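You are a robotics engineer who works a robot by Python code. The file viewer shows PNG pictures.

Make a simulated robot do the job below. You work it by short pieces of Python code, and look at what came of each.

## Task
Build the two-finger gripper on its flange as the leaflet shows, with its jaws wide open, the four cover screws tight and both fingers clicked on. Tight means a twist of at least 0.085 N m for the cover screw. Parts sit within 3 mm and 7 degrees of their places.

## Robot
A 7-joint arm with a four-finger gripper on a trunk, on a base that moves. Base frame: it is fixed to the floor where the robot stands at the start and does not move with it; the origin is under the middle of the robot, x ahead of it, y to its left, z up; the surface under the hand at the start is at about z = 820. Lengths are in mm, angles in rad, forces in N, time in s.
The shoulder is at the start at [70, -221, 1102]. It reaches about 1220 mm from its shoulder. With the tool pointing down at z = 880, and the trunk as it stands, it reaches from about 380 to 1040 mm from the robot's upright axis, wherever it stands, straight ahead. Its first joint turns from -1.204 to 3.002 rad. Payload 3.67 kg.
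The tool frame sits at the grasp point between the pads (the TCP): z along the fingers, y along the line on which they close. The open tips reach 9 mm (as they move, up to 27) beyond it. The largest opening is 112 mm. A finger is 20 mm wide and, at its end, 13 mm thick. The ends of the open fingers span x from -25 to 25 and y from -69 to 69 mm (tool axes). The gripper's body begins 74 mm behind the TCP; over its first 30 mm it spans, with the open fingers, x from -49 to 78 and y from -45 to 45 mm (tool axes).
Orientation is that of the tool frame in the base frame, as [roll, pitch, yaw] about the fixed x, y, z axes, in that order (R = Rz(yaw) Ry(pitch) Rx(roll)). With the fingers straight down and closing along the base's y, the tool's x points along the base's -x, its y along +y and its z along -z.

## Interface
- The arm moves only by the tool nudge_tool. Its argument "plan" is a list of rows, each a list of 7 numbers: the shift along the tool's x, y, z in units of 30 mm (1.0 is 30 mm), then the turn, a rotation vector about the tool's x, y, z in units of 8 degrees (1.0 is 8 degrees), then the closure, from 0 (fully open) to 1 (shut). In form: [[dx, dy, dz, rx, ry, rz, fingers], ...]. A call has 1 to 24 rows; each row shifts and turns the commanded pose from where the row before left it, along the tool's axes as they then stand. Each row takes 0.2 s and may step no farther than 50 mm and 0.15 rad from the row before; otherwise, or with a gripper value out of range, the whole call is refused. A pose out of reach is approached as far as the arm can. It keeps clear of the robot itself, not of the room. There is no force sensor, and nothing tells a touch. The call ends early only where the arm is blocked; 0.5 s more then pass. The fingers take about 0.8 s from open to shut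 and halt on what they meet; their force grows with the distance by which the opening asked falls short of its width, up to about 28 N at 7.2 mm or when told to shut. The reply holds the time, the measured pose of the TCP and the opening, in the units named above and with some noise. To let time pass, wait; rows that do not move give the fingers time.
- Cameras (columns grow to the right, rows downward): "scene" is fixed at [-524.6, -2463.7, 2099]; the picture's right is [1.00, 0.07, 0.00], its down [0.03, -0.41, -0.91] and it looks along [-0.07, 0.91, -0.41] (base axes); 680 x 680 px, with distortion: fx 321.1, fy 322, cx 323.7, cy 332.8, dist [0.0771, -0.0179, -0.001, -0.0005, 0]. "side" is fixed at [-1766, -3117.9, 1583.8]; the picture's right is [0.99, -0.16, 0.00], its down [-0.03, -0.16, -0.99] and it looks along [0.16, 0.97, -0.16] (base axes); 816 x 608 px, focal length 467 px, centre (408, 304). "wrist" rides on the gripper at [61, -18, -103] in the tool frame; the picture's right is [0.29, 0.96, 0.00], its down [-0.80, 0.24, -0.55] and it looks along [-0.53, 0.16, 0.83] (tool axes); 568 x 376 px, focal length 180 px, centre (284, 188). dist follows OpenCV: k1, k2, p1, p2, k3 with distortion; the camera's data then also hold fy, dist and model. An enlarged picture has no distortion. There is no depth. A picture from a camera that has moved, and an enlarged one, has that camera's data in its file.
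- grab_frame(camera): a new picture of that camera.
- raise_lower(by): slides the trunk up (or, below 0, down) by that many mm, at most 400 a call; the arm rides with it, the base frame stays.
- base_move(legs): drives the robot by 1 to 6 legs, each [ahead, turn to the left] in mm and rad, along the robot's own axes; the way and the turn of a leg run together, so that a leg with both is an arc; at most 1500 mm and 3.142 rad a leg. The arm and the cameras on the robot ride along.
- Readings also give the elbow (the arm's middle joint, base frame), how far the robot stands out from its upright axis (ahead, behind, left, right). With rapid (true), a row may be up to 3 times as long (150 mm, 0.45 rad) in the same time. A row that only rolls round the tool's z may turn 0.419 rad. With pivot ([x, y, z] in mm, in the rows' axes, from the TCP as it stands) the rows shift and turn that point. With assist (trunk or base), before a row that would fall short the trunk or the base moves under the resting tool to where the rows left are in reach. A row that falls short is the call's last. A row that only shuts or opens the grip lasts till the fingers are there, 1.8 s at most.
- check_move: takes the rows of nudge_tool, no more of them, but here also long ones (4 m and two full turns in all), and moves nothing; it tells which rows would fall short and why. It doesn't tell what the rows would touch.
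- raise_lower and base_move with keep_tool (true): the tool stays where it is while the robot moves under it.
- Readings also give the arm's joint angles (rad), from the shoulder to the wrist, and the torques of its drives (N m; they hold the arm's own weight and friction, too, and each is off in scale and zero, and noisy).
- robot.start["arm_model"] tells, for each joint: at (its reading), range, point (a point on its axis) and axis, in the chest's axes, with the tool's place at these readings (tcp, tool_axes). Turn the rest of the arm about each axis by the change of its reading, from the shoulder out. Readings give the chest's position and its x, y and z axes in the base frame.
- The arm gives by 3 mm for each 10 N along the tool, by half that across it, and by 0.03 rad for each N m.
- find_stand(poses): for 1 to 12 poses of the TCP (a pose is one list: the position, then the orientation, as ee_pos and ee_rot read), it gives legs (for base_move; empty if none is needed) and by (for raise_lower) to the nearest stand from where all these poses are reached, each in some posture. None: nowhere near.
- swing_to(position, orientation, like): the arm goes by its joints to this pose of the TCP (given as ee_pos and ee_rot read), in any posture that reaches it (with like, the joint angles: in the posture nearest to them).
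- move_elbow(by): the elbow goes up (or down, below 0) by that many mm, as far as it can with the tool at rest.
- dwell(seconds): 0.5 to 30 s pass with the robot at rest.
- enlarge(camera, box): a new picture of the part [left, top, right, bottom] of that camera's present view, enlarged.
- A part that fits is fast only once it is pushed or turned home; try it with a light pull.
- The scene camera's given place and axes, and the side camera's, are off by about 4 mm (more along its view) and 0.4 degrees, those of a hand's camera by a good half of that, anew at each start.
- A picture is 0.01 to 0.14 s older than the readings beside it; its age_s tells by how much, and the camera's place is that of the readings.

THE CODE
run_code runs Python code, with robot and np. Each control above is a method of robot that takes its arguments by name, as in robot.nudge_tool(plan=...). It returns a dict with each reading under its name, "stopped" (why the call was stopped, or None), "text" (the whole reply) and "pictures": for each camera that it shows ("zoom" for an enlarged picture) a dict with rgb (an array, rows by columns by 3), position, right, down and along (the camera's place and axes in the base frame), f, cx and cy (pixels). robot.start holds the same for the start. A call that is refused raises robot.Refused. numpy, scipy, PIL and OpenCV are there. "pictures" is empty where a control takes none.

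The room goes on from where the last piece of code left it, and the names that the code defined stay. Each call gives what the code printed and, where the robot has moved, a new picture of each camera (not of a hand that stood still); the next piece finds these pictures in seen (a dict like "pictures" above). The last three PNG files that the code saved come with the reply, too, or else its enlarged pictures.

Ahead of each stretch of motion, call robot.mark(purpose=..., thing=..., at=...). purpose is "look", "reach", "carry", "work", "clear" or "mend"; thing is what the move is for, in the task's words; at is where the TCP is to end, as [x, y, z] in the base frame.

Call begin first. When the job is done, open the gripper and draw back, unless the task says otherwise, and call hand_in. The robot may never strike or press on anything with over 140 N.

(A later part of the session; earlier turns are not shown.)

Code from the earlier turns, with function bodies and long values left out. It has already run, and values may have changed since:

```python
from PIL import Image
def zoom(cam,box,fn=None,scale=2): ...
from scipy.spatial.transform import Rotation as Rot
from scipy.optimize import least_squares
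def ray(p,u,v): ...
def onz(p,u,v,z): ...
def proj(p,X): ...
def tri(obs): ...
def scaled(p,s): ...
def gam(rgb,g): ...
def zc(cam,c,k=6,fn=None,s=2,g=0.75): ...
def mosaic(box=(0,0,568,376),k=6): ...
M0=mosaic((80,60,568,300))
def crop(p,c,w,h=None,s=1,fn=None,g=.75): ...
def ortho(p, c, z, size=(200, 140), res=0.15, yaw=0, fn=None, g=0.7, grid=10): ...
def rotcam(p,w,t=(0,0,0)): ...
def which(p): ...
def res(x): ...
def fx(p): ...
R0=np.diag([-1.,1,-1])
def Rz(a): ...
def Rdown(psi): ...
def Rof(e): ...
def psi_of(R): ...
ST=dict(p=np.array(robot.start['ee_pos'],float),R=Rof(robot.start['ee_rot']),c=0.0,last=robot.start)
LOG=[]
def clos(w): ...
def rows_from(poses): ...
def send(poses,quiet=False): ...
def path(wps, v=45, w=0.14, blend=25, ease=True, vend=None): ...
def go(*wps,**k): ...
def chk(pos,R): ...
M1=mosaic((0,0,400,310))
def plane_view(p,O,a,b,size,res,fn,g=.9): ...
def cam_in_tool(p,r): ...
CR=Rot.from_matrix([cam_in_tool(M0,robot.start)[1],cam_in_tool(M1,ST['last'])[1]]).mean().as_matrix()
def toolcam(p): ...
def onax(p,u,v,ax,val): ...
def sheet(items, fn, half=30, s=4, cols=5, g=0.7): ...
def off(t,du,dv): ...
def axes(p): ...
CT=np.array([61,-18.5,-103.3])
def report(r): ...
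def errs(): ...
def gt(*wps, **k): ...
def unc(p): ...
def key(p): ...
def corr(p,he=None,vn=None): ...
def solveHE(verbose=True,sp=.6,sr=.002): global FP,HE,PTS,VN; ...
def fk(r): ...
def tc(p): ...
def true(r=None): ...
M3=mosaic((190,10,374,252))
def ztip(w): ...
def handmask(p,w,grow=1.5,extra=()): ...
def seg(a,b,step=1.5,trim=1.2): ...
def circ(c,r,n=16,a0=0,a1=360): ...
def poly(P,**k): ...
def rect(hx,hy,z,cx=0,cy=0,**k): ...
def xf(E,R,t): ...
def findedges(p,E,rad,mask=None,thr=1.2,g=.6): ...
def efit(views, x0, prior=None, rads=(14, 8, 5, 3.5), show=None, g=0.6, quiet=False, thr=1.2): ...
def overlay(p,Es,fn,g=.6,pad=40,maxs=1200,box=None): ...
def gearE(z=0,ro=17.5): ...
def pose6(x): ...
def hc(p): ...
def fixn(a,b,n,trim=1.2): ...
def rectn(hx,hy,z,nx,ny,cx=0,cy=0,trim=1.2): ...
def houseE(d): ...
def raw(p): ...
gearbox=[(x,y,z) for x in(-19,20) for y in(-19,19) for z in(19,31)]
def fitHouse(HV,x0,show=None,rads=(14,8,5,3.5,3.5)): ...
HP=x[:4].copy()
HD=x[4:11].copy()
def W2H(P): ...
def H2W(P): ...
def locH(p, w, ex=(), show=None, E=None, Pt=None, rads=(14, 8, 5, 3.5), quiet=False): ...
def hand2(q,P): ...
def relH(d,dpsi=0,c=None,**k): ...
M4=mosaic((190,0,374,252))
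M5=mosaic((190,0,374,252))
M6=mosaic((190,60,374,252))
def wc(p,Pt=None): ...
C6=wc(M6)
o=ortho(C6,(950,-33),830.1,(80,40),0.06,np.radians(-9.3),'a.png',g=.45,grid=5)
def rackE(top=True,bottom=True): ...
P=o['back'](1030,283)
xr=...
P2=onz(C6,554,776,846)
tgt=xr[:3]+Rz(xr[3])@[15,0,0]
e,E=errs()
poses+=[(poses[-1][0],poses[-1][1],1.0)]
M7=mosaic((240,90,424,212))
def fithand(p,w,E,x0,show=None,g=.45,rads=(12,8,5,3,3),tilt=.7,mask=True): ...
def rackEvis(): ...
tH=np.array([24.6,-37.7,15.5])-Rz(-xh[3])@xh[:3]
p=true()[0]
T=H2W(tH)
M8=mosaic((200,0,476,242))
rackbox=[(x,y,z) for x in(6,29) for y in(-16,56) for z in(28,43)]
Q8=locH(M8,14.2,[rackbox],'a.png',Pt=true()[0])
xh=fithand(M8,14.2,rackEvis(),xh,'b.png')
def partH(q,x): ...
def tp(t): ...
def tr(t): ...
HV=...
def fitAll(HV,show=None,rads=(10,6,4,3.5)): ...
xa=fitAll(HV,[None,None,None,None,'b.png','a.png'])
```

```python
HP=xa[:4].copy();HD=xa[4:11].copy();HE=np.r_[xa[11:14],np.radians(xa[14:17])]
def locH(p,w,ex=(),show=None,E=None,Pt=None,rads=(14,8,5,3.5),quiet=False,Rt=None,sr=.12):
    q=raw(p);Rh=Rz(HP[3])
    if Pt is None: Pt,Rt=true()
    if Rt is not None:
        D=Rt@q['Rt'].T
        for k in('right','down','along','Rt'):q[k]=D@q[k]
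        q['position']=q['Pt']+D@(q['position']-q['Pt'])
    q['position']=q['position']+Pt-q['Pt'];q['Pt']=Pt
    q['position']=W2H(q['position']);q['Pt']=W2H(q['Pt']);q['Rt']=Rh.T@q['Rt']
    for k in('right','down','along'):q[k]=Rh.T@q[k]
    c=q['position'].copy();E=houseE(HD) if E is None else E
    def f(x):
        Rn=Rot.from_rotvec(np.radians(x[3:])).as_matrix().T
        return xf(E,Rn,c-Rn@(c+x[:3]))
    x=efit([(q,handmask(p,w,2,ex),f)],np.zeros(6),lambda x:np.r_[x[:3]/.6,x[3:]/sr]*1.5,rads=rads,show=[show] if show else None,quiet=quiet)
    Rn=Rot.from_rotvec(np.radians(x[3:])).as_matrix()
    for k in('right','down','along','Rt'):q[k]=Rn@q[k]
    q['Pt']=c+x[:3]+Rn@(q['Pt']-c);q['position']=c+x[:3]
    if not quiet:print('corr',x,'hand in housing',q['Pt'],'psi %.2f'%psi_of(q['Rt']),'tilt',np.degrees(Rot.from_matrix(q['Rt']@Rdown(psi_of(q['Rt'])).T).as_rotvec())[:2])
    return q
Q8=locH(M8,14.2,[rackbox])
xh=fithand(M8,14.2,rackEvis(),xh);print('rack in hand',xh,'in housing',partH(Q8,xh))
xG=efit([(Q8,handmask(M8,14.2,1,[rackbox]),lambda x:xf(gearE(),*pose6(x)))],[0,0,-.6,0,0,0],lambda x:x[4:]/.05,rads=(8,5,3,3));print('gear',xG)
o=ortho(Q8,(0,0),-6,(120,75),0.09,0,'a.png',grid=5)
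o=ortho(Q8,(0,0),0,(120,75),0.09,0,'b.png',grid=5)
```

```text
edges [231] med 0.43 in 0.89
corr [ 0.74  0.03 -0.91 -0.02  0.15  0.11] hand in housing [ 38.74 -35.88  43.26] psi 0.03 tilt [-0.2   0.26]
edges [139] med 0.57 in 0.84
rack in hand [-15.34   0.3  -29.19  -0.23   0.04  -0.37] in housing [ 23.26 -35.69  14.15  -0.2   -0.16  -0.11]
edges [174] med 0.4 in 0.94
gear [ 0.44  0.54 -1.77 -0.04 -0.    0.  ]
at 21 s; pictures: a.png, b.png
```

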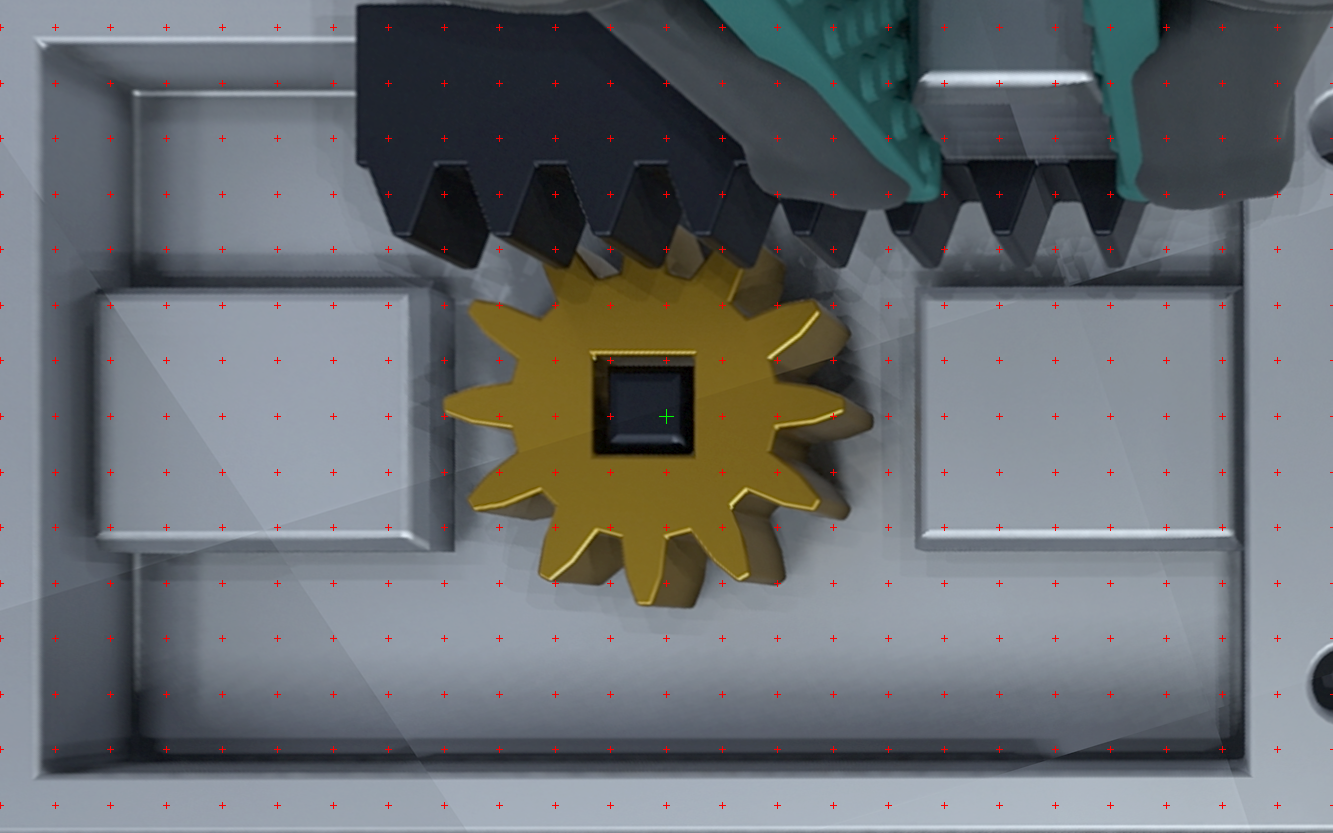

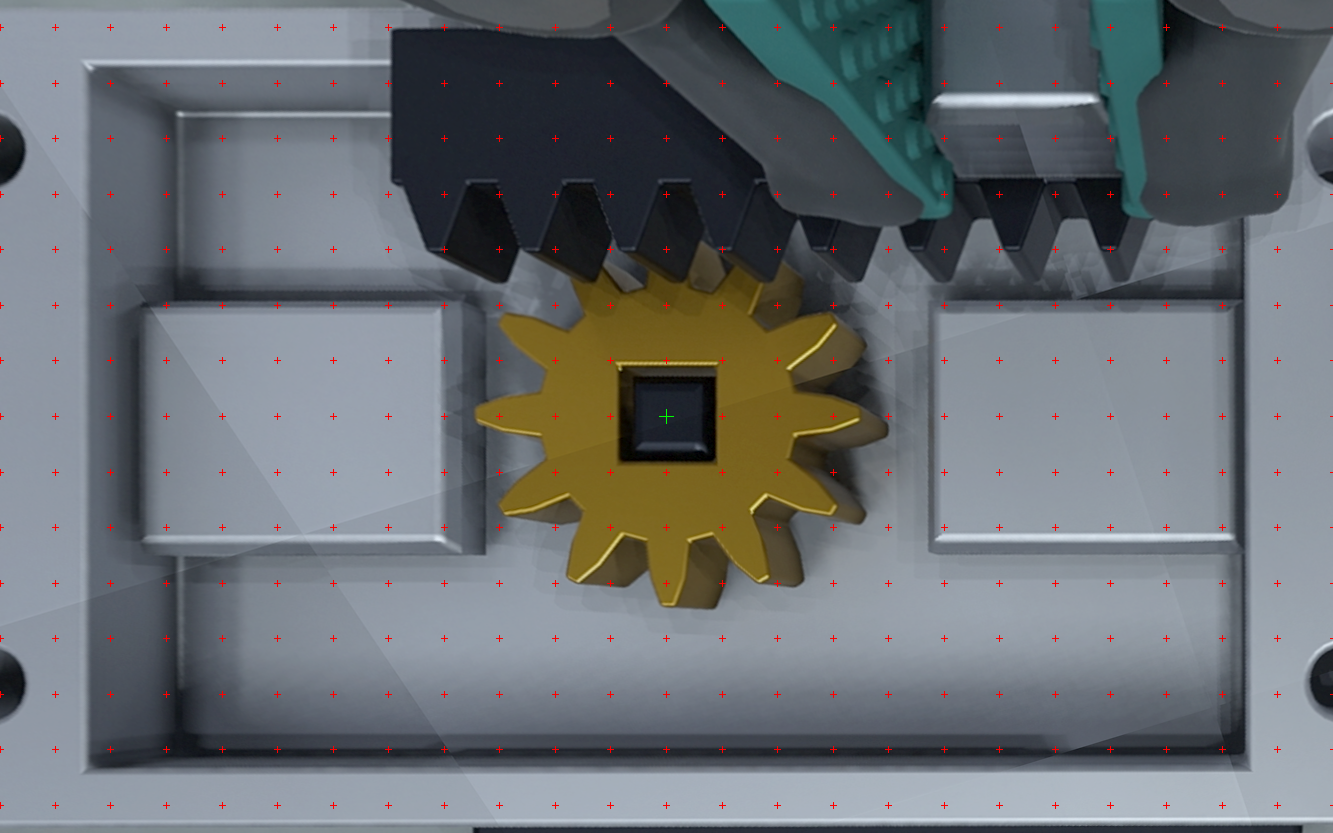

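```python
def lookrack(w=14.2,box=(200,0,476,242),show=None):
    global xh,Q,Mx
    Mx=mosaic(box);Q=locH(Mx,w,[rackbox])
    xh=fithand(Mx,w,RE,xh,show,rads=(6,4,3));ph=partH(Q,xh);print('in hand',xh,'in housing',ph);return ph
RE=rackEvis()
r=relH([1.15,-2.0,-1.2],0.1,v=4)
ph=lookrack()
o=ortho(Q,(10,-5),0,(110,60),0.085,0,'a.png',grid=5)
```

```text
t 22.1 TCP [707.53 104.45 961.15] psi 10.61 tilt [-0.18  0.06] | true-cmd [ 0.59 -0.03 -0.82] rot [-0.21 -0.09 -0.26] | w 14.2 stop None 
   q [2.473, -0.148, 0.515, 1.684, -0.284, -0.826, 0.506] tau [38.87, 9.6, 0.2, -21.8, -0.11, -0.15, 0.16]
edges [236] med 0.44 in 0.86
corr [ 0.92 -0.15 -0.72 -0.02  0.18  0.13] hand in housing [ 41.21 -38.54  43.01] psi 0.05 tilt [-0.19  0.27]
edges [140] med 0.38 in 0.87
in hand [-15.27   0.29 -28.66  -0.05  -0.46  -0.89] in housing [ 25.8  -38.36  14.42   0.01  -0.65  -0.62]
at 22 s; pictures: scene, wrist, side, a.png
```

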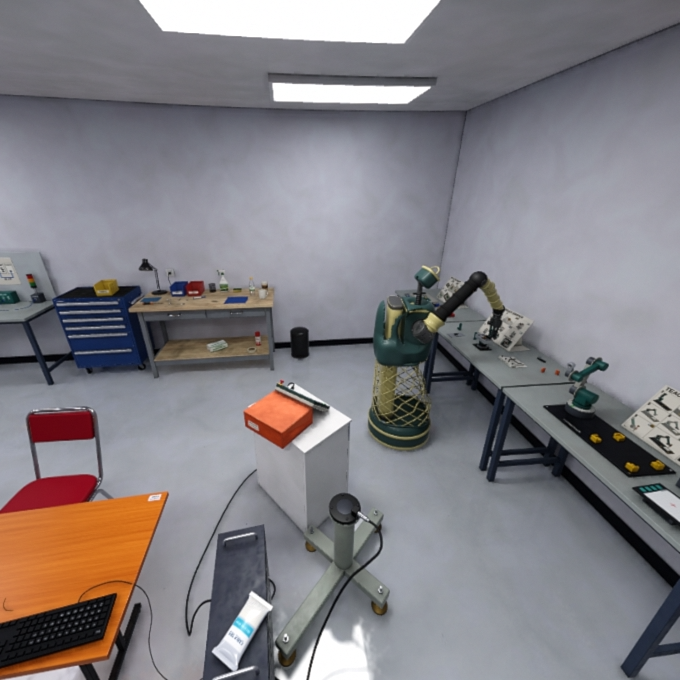

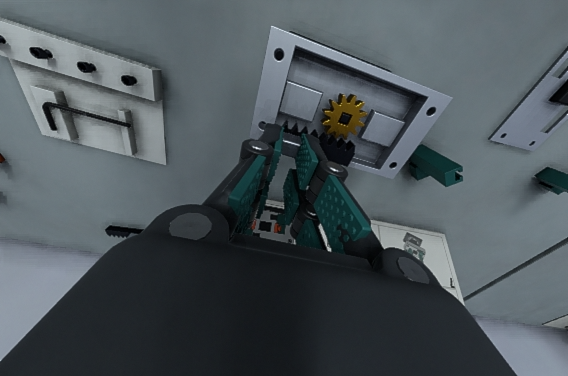

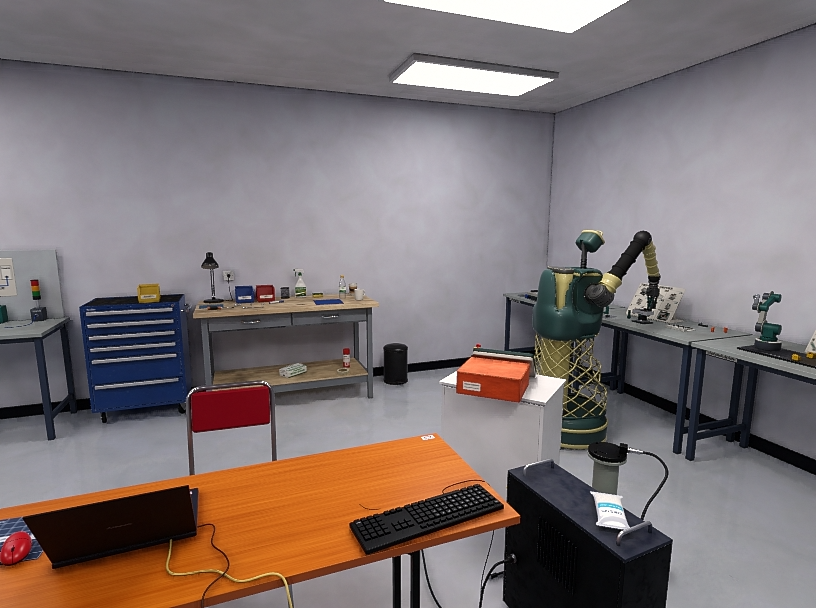

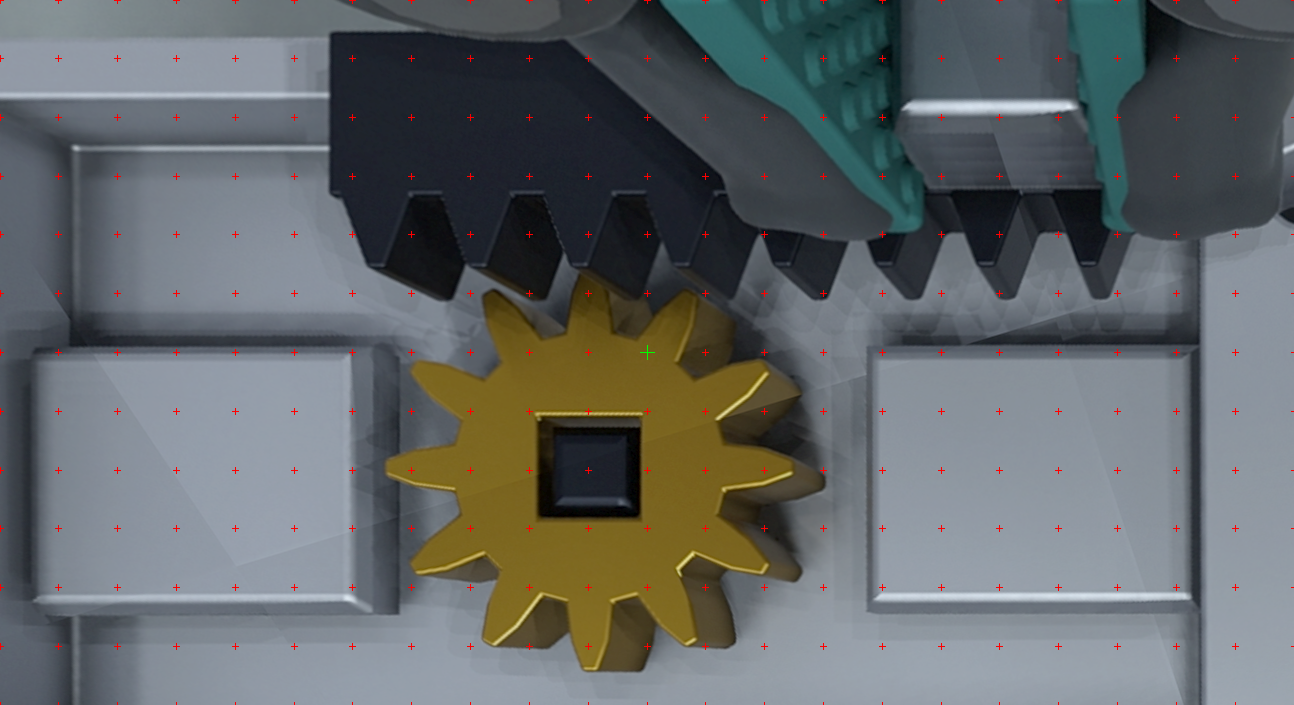

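```python
r=relH([-1.1,0.5,-2.0],0,v=1.5,ease=False)
ph=lookrack()
```

```text
t 22.8 TCP [708.15 103.36 958.9 ] psi 10.58 tilt [-0.15  0.02] | true-cmd [ 2.38 -1.4  -1.07] rot [-0.18 -0.13 -0.29] | w 14.2 stop None 
   q [2.471, -0.15, 0.513, 1.686, -0.284, -0.82, 0.508] tau [38.95, 8.36, 0.46, -21.19, -0.1, -0.03, 0.26]
edges [245] med 0.5 in 0.84
corr [-0.01  0.55 -0.43 -0.03  0.2   0.15] hand in housing [ 40.64 -39.01  41.02] psi 0.04 tilt [-0.17  0.25]
edges [139] med 0.41 in 0.86
in hand [-15.26   0.28 -28.68  -0.02  -0.41  -0.86] in housing [ 25.25 -38.82  12.41   0.02  -0.59  -0.61]
at 23 s; pictures: scene, wrist, side, 263_zoom.png, 264_zoom.png, 265_zoom.png
```

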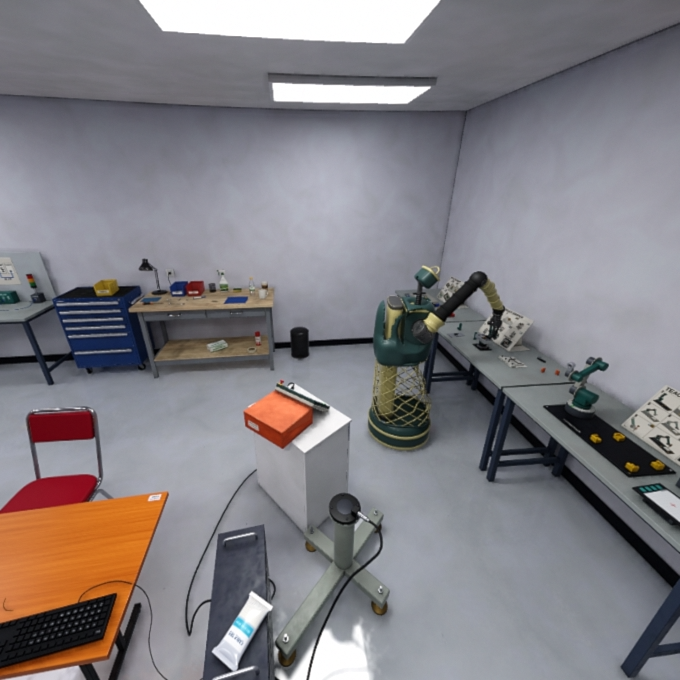

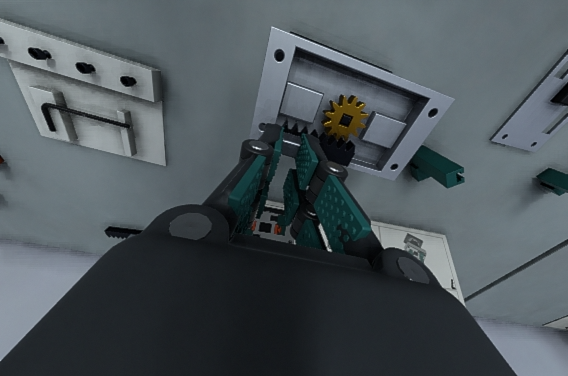

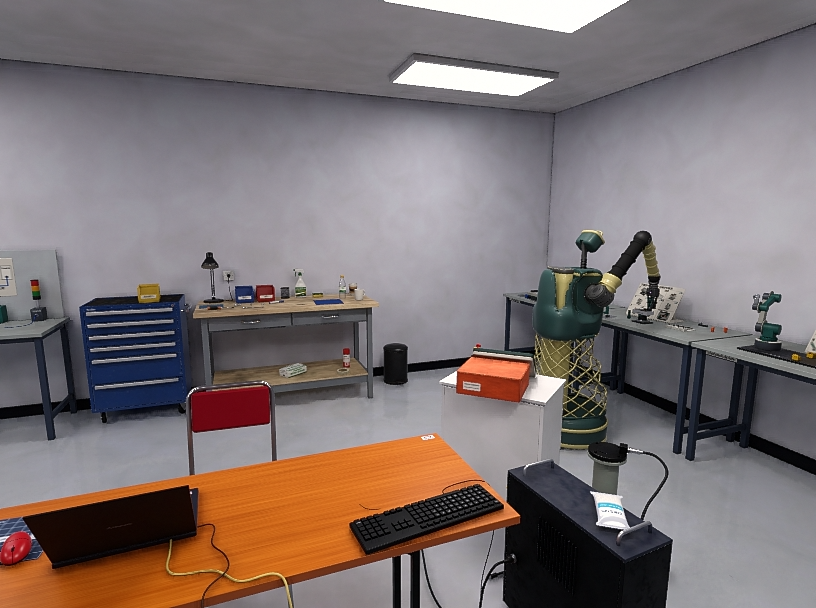

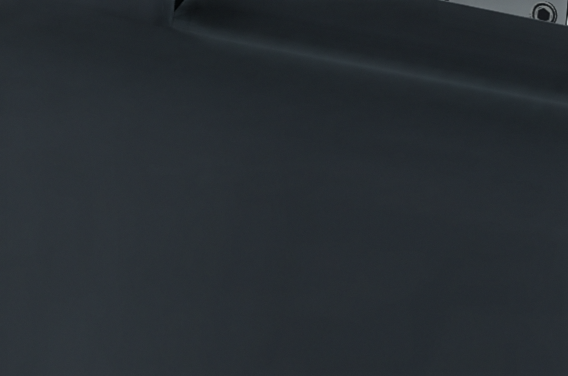

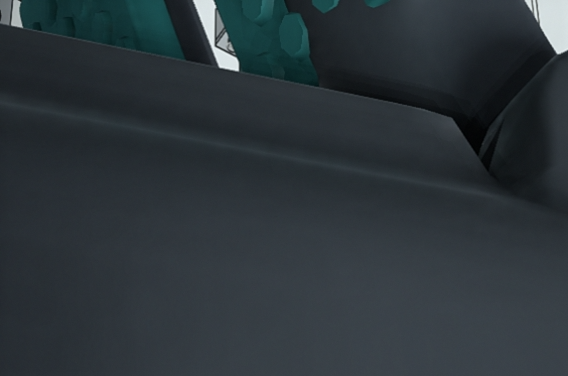

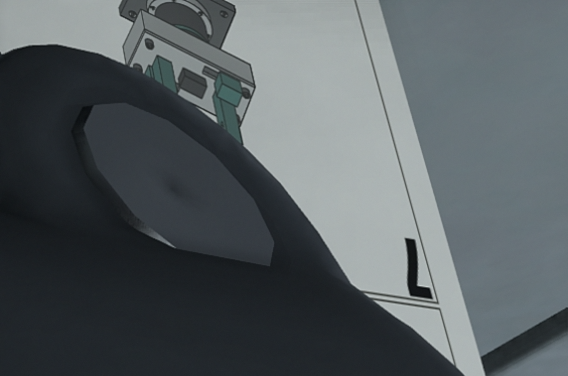

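```python
def hv(d): return Rz(HP[3])@np.array(d,float)
robot.mark(purpose='work',thing='rack',at=list(H2W([39.8,-37.9,28.2])))
p0=ST['p'].copy();Rr=ST['R'];c=ST['c']
poses=[(p0+hv(d),Rr,c) for d in[(-.8,1.2,-.4),(-.8,1.2,-1.5),(-.8,1.2,-3.5),(-.8,1.2,-6.5),(-.8,1.2,-10),(-.8,1.2,-12.5),(-.8,1.2,-13.8)]]
r=send(poses)
ph=lookrack()
o=ortho(Q,(10,-5),-.5,(110,60),0.085,0,'a.png',grid=5)
```

```text
t 24.4 TCP [706.89 104.71 947.35] psi 10.56 tilt [-0.13  0.05] | true-cmd [ 2.14 -1.08  1.18] rot [-0.16 -0.1  -0.32] | w 14.2 stop None 
   q [2.459, -0.157, 0.508, 1.691, -0.284, -0.801, 0.51] tau [38.03, 8.76, 0.66, -19.83, -0.04, -0.06, 0.29]
edges [228] med 0.6 in 0.83
corr [ 0.18  0.55 -1.01 -0.06  0.14  0.19] hand in housing [ 39.96 -37.48  28.95] psi 0.05 tilt [-0.18  0.21]
edges [127] med 0.74 in 0.8
in hand [-15.22   0.3  -29.28   0.06   0.04   1.24] in housing [ 24.63 -37.28  -0.27   0.11  -0.14   1.45]
at 24 s; pictures: scene, wrist, side, a.png
```

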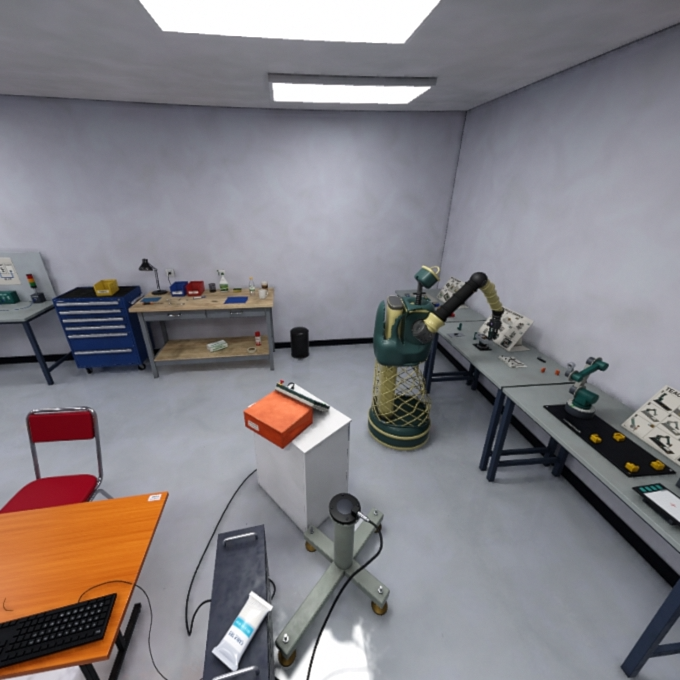

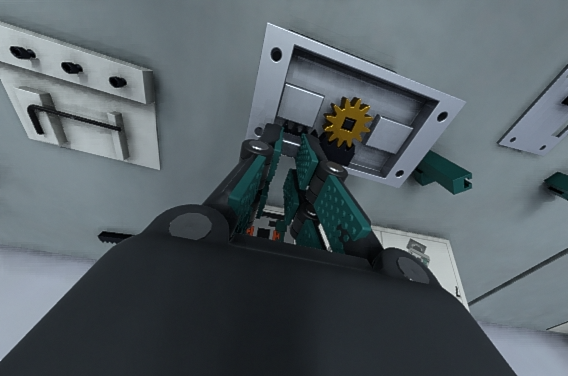

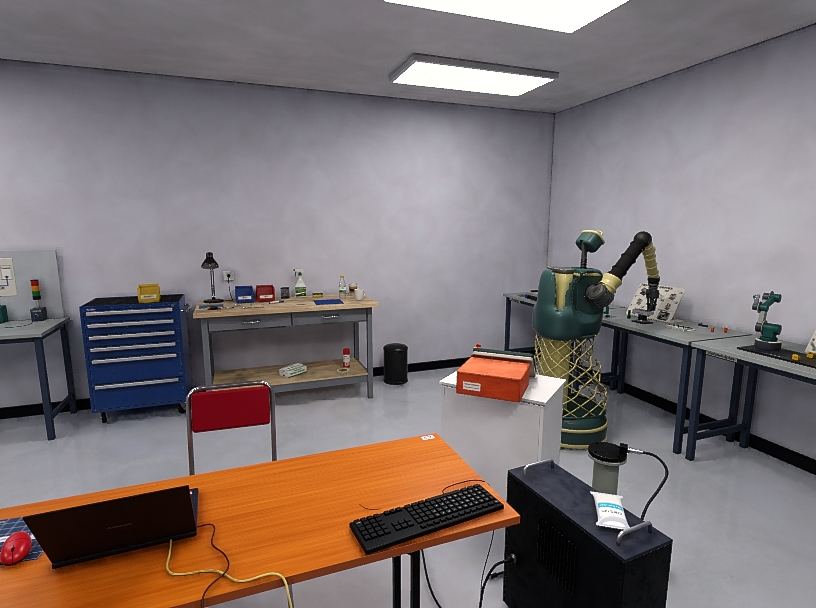

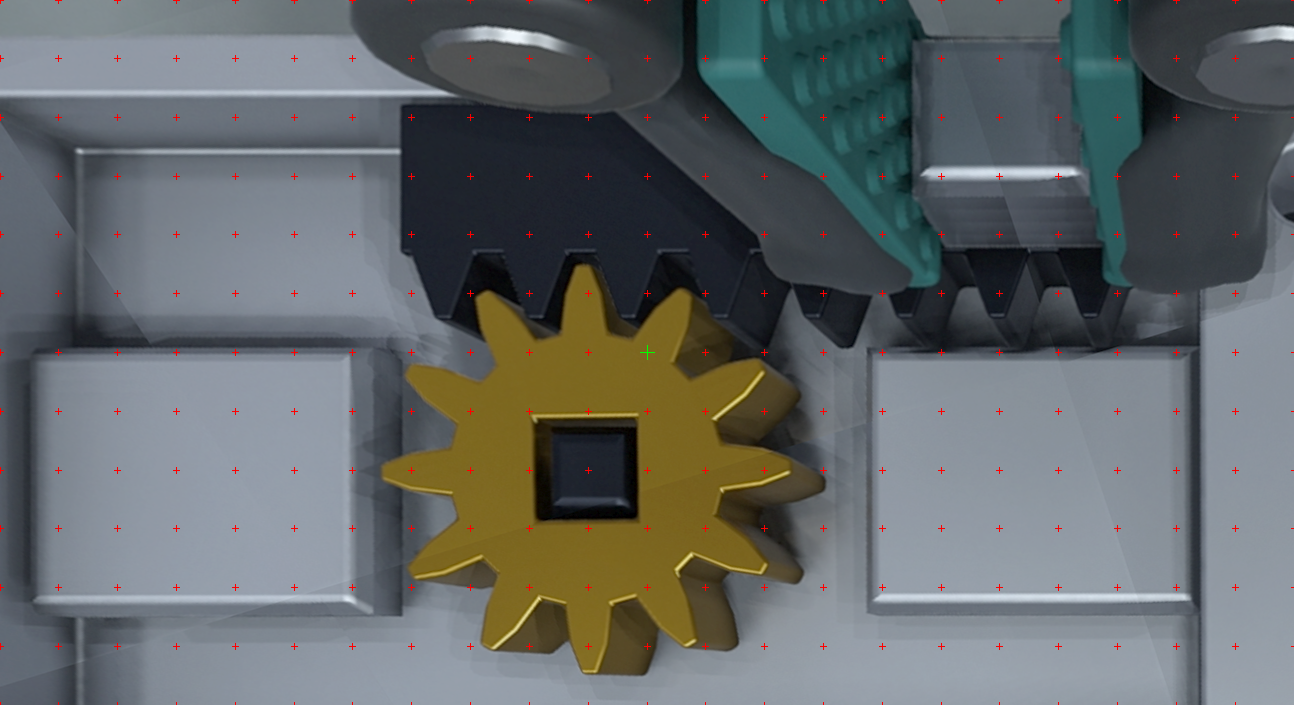

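```python
print('table far edge',onz(C6,480,1040,818.5),onz(C6,660,1032,818.5))
def release_up(w,up=(2,10,30)):
    p0=ST['p'].copy();Rr=ST['R']
    return [(p0+[0,0,1.0],Rr,clos(w)),(p0+[0,0,1.5],Rr,clos(w))]+[(p0+[0,0,u],Rr,clos(w)) for u in up]
def pathfrom(poses,wps,**k):
    sv=(ST['p'],ST['R'],ST['c']);ST['p'],ST['R'],ST['c']=poses[-1]
    out=poses+path(wps,**k);ST['p'],ST['R'],ST['c']=sv;return out
EOFF=np.array([1.4,-0.9,-1.1]);ROFF=Rz(-0.2)
def cmd(P,psi=None,c=None): return (np.array(P,float)-EOFF,None if psi is None else ROFF.T@Rdown(psi),c)
robot.mark(purpose='clear',thing='rack',at=list(true()[0]+[0,0,35]))
r=send(release_up(23,(4,14,35)),quiet=True)
zc('wrist',(320,135),3,'b.png')
T=np.array([1017.9,-51.9,900])+Rz(16.6)@[15,0,0]
robot.mark(purpose='reach',thing='rack',at=[T[0],T[1],861])
r=go(cmd((860,-5,985),14,clos(26)),cmd(T+[0,0,25],16.6),cmd(T),blend=25)
M9=mosaic((190,60,374,182));C9=wc(M9)
def rackE2(): # seen from the back
    return np.vstack([rackE(True,False),fixn((6.25,-13.6,-11.5),(6.25,53.1,-11.5),30),fixn((6.25,-13.6,0),(6.25,-7.5,0),3),rectn(7.25-1.1,6.25-1.1,15.5,0,0)])
xr=efit([(C9,handmask(M9,26),lambda x:xf(rackE2(),*pose6(x)))],[1017.9,-51.9,830.4,196.6,0,0],lambda x:np.r_[x[4:]/.05,(x[2]-830.5)/.3],rads=(12,8,5,3,3),show=['a.png'],g=.45)
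print(xr)
```

```text
table far edge [1124.65  -59.37  818.5 ] [1115.1   -11.74  818.5 ]
t 28.9 TCP [1031.9   -46.54  898.68] psi 16.87 tilt [-0.1   0.22] | true-cmd [ 1.02  0.17 -2.42] rot [-0.1   0.22  0.07] | w 26.3 stop None 
   q [1.854, -0.079, 0.387, 0.586, -0.363, -1.307, -0.009] tau [56.64, -0.22, -0.6, -23.98, -0.13, -0.06, 0.3]
edges [124] med 0.2 in 0.91
[1019.37  -51.33  831.31  196.8    -0.      1.96]
at 29 s; pictures: scene, wrist, side, b.png, a.png
```

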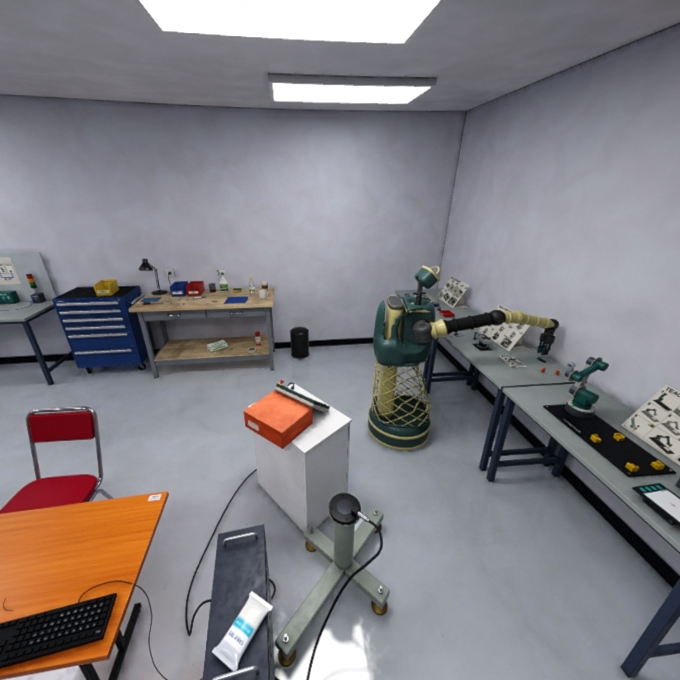

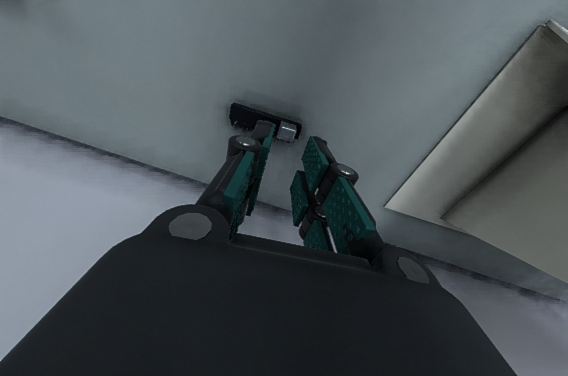

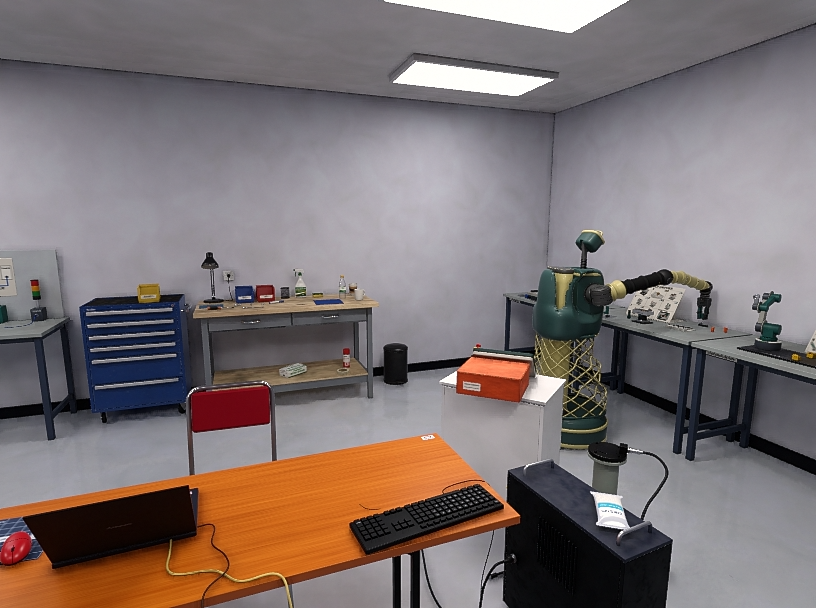

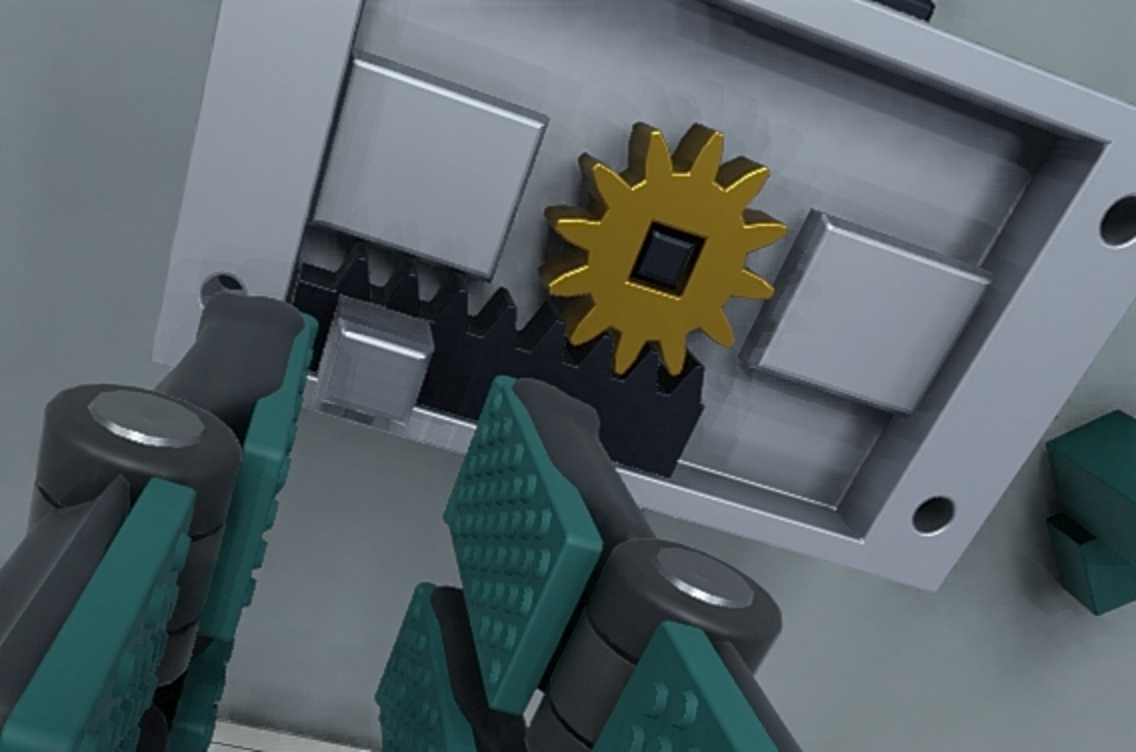

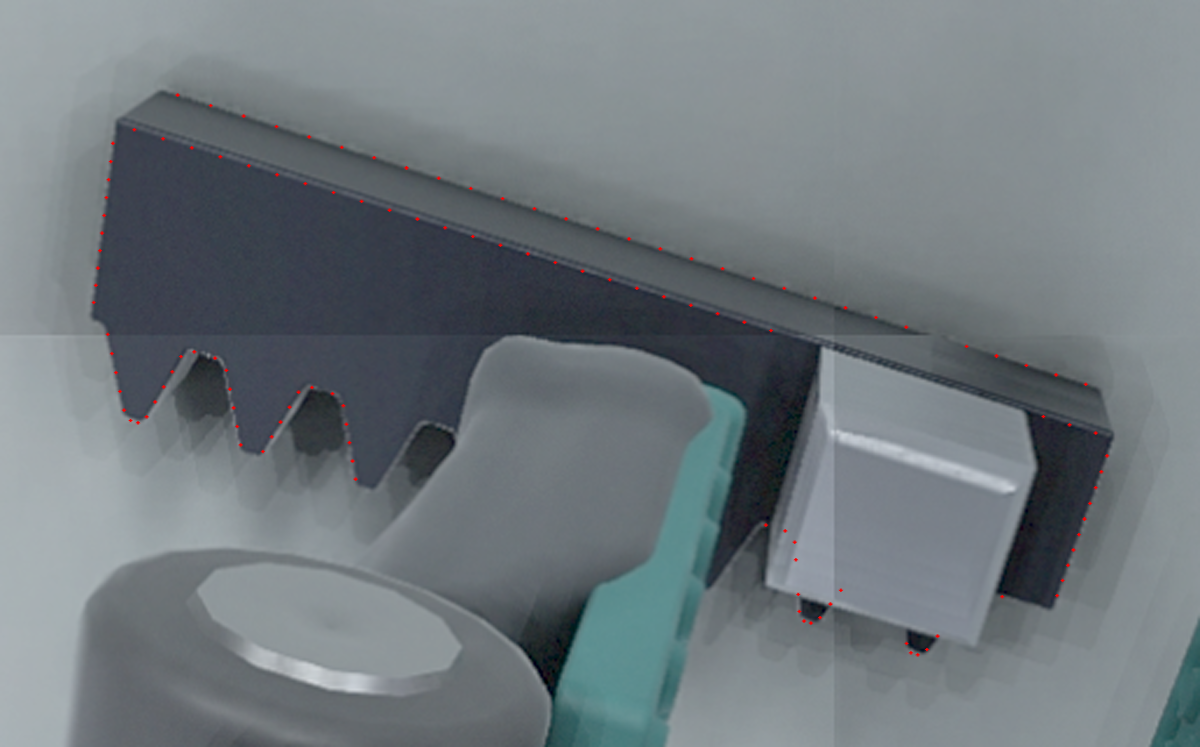

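```python
def efit(views,x0,prior=None,rads=(14,8,5,3.5),show=None,g=.6,quiet=False,thr=1.2):
    x=np.array(x0,float)
    for rad in rads:
        D=[findedges(p,f(x),rad,m,thr,g) for p,m,f in views];c=max(.8,rad/4)
        def er(x): return np.concatenate([np.sum((proj(p,f(x)[:,:3])-Q)*N,1)[ok] for (p,m,f),(Q,N,ok) in zip(views,D)])
        def res(x):
            r=er(x);r=np.sign(r)*c*np.sqrt(np.log1p((r/c)**2))*.6
            return np.r_[r,prior(x)] if prior is not None else r
        x=least_squares(res,x,x_scale='jac').x
    e=abs(er(x))
    if not quiet:print('edges',[int(d[2].sum()) for d in D],'med',np.round(np.median(e),2),'in',np.round(np.mean(e<1.5),2))
    if show:
        for (p,m,f),(Q,N,ok),fn in zip(views,D,show):
            if fn:overlay(p,[f(x)[ok]],fn,g=g)
    return x
def rackE2(b=6.25,t=11.5):
    E=rackE(True,False);E=E[~((abs(E[:,0]-6.25)<1e-6)&(abs(E[:,4])>.9))]
    return np.vstack([E,fixn((b,9,0),(b,53.1,0),24),fixn((b,-13.6,-t),(b,53.1,-t),30),fixn((b,-13.6,0),(b,-7.5,0),3)])
xr=efit([(C9,handmask(M9,26),lambda x:xf(rackE2(x[6],x[7]),*pose6(x)))],[1019,-51.3,830.8,196.8,0,0,6.3,11.5],lambda x:np.r_[x[4:6]/.05,(x[2]-830.5)/.6],rads=(8,5,3,3),show=['a.png'],g=.45)
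print(xr)
tgt=xr[:3]+Rz(xr[3]-180)@[15,0,0];tgt[2]=xr[2]+4+26.2;print(tgt)
e,E=errs();e=(e+EOFF)/2
poses=path([(tgt-e+[0,0,18],ROFF.T@Rdown(xr[3]-180),clos(26)),(tgt-e,None,clos(25))],v=16,blend=8)
poses+=[(poses[-1][0],poses[-1][1],1.0)]
r=send(poses)
M10=mosaic((190,75,374,197))
RE=rackE2(xr[6],xr[7])
xh=fithand(M10,14.2,RE,[-15,0,-29.7,180,0,0],'b.png',tilt=.3);print(xh)
```

```text
edges [125] med 0.2 in 0.9
[1019.36  -51.26  830.97  196.66   -0.     -0.      6.13   13.35]
[1033.73  -46.96  861.17]
t 30.9 TCP [1032.9   -46.53  862.46] psi 16.85 tilt [-0.13  0.28] | true-cmd [ 0.38  0.06 -0.47] rot [-0.13  0.28 -0.01] | w 14.0 stop None 
   q [1.81, -0.084, 0.377, 0.569, -0.363, -1.279, -0.01] tau [55.95, -1.32, -0.82, -23.8, 0.01, 0.14, 0.25]
edges [94] med 0.29 in 0.89
[-15.65   0.08 -31.5  179.8   -0.02  -0.27]
at 31 s; pictures: scene, wrist, side, a.png, b.png
```

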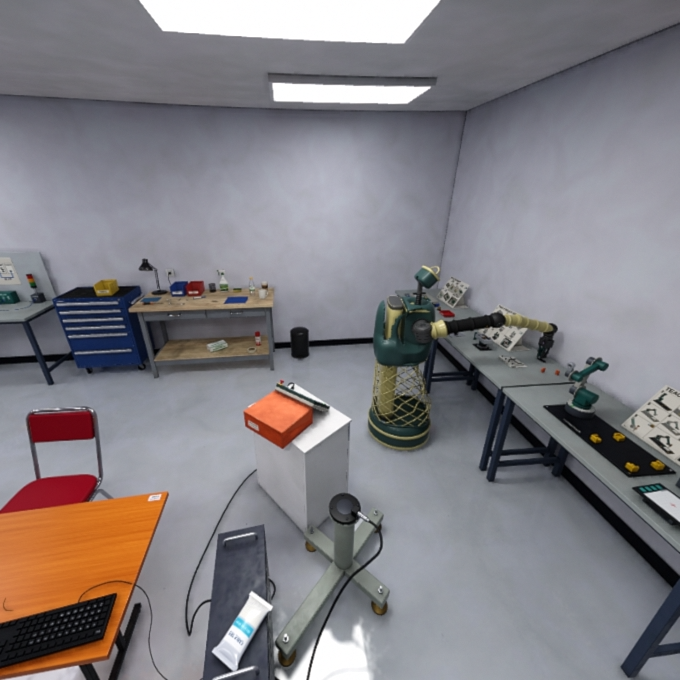

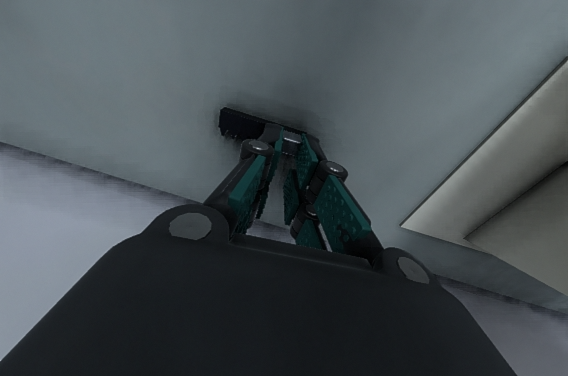

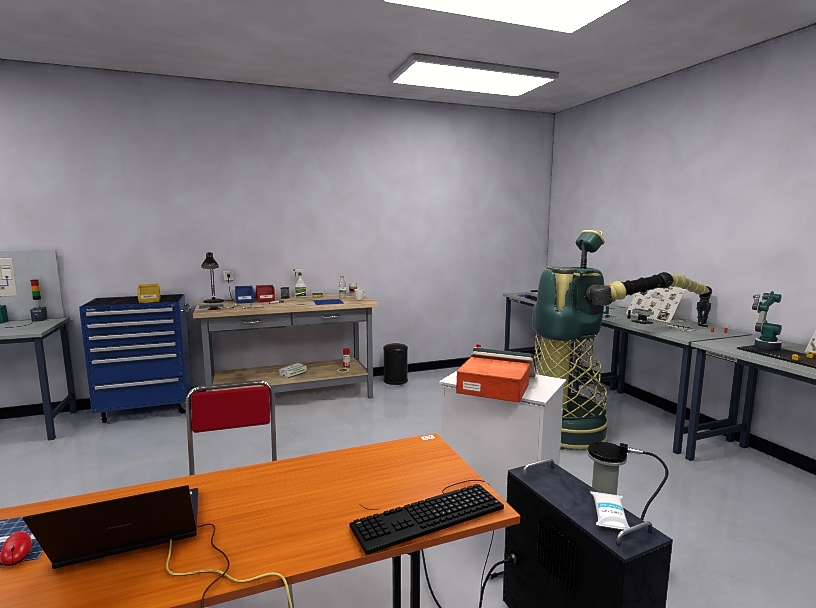

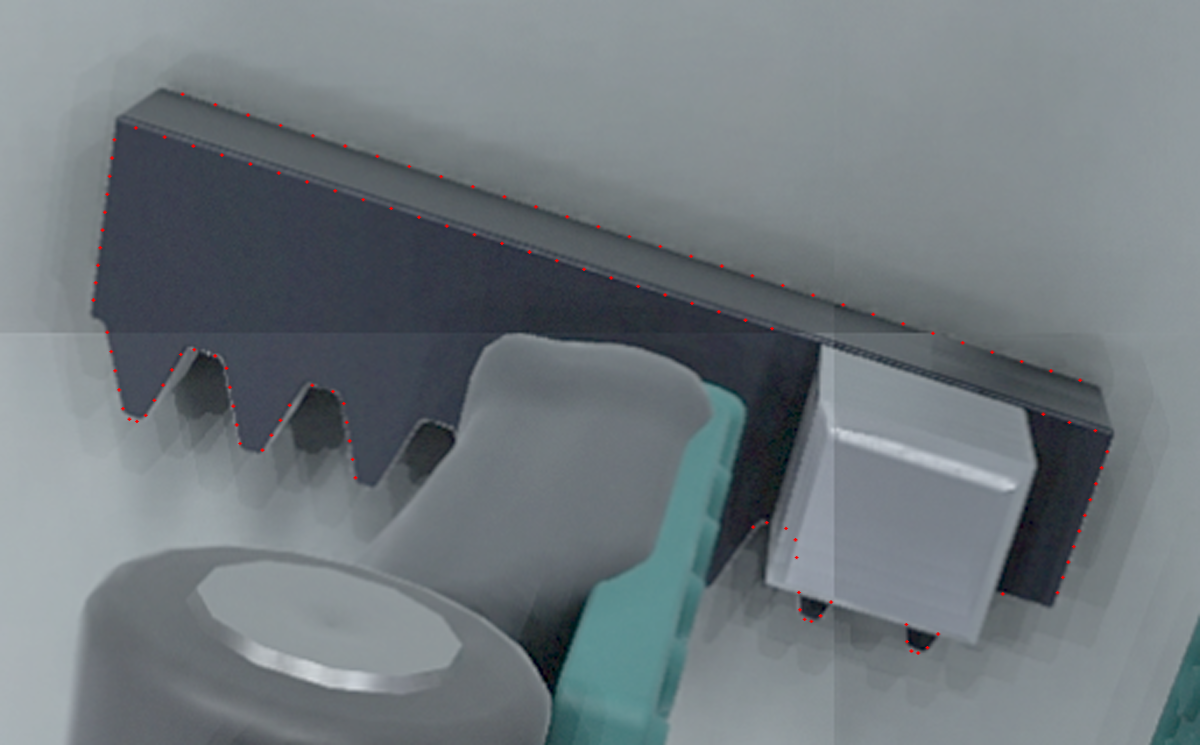

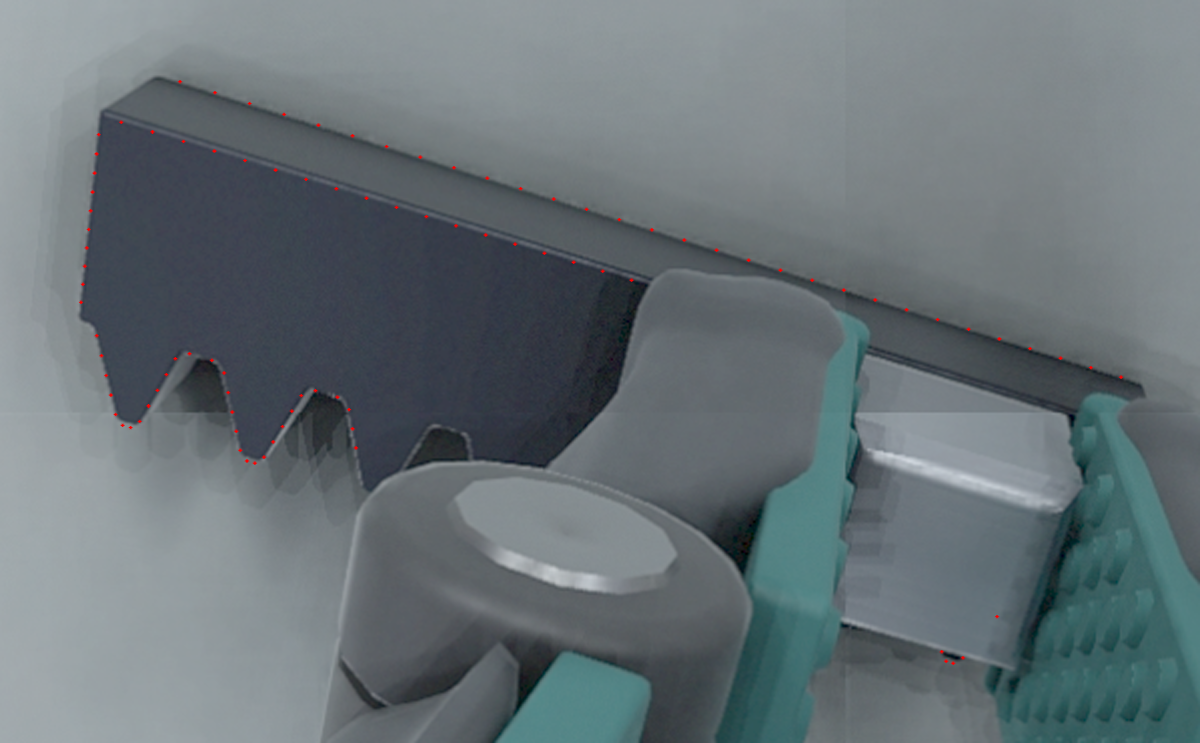

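```python
def cmdH(t): return W2H([L['p'] for L in LOG if abs(L['r']['time_s']-t)<.06][0])
for t,h in((21.3,(38.74,-35.88,43.26)),(22.1,(41.21,-38.54,43.01)),(22.8,(40.64,-39.01,41.02)),(24.4,(39.96,-37.48,28.95))):print(t,np.array(h)-cmdH(t))
EH=np.array([1.7,-0.8,-1.7])
def cH(P,psi=None,c=None): return (H2W(np.array(P,float)-EH),None if psi is None else ROFF.T@Rdown(psi+HP[3]),c)
def slowdown(poses,steps):
    p,Rr,c=poses[-1];return poses+[(p-[0,0,s],Rr,c) for s in np.cumsum(steps)]
rackbox=[(x,y,z) for x in(2,24) for y in(-56,16) for z in(28,45)]
tH=np.array([-24.4,37.5,14.0])-Rz(180-xh[3])@xh[:3]
robot.mark(purpose='carry',thing='rack',at=list(H2W(tH-[0,0,14.5])))
p=ST['p']
poses=path([(p+[-5,0,60],),cmd((800,40,995),HP[3]+180-xh[3]),cH(tH+[0,0,30]),cH(tH+[0,0,9])],blend=25)
r=send(slowdown(poses,[4,3,2]))
ph=lookrack(box=(130,0,406,242),show='b.png')
xG=efit([(Q,handmask(Mx,14.2,1,[rackbox]),lambda x:xf(gearE(),*pose6(x)))],[0,0,-.6,1,0,0],lambda x:np.r_[x[4:]/.05,(x[2]+.6)/.1],rads=(8,5,3,3));print('gear',xG)
o=ortho(Q,(-5,5),0,(140,85),0.11,0,'a.png',grid=5)
```

```text
21.3 [-0.19  0.48 -2.68]
22.1 [ 1.13 -0.18 -1.73]
22.8 [ 1.66 -1.15 -1.72]
24.4 [ 1.78 -0.82  0.01]
t 34.9 TCP [645.78 169.29 963.02] psi 11.21 tilt [-0.22 -0.03] | true-cmd [ 2.73 -1.1  -1.41] rot [-0.22 -0.03  0.11] | w 14.0 stop None 
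   q [2.541, -0.237, 0.593, 1.74, -0.223, -0.792, 0.581] tau [35.13, 12.68, -0.32, -21.32, 0.01, -0.03, 0.23]
edges [156] med 0.21 in 0.98
corr [-0.37  0.57  0.75  0.03  0.    0.09] hand in housing [-8.38 37.4  46.54] psi 0.60 tilt [-0.19  0.01]
edges [91] med 0.23 in 0.95
in hand [-15.71   0.1  -31.39 179.88  -0.02  -0.32] in housing [ -24.1    37.23   15.15 -179.52   -0.21   -0.31]
edges [20] med 0.26 in 1.0
gear [ 0.16  0.17 -0.6   0.45  0.   -0.  ]
at 35 s; pictures: scene, wrist, side, b.png, a.png
```

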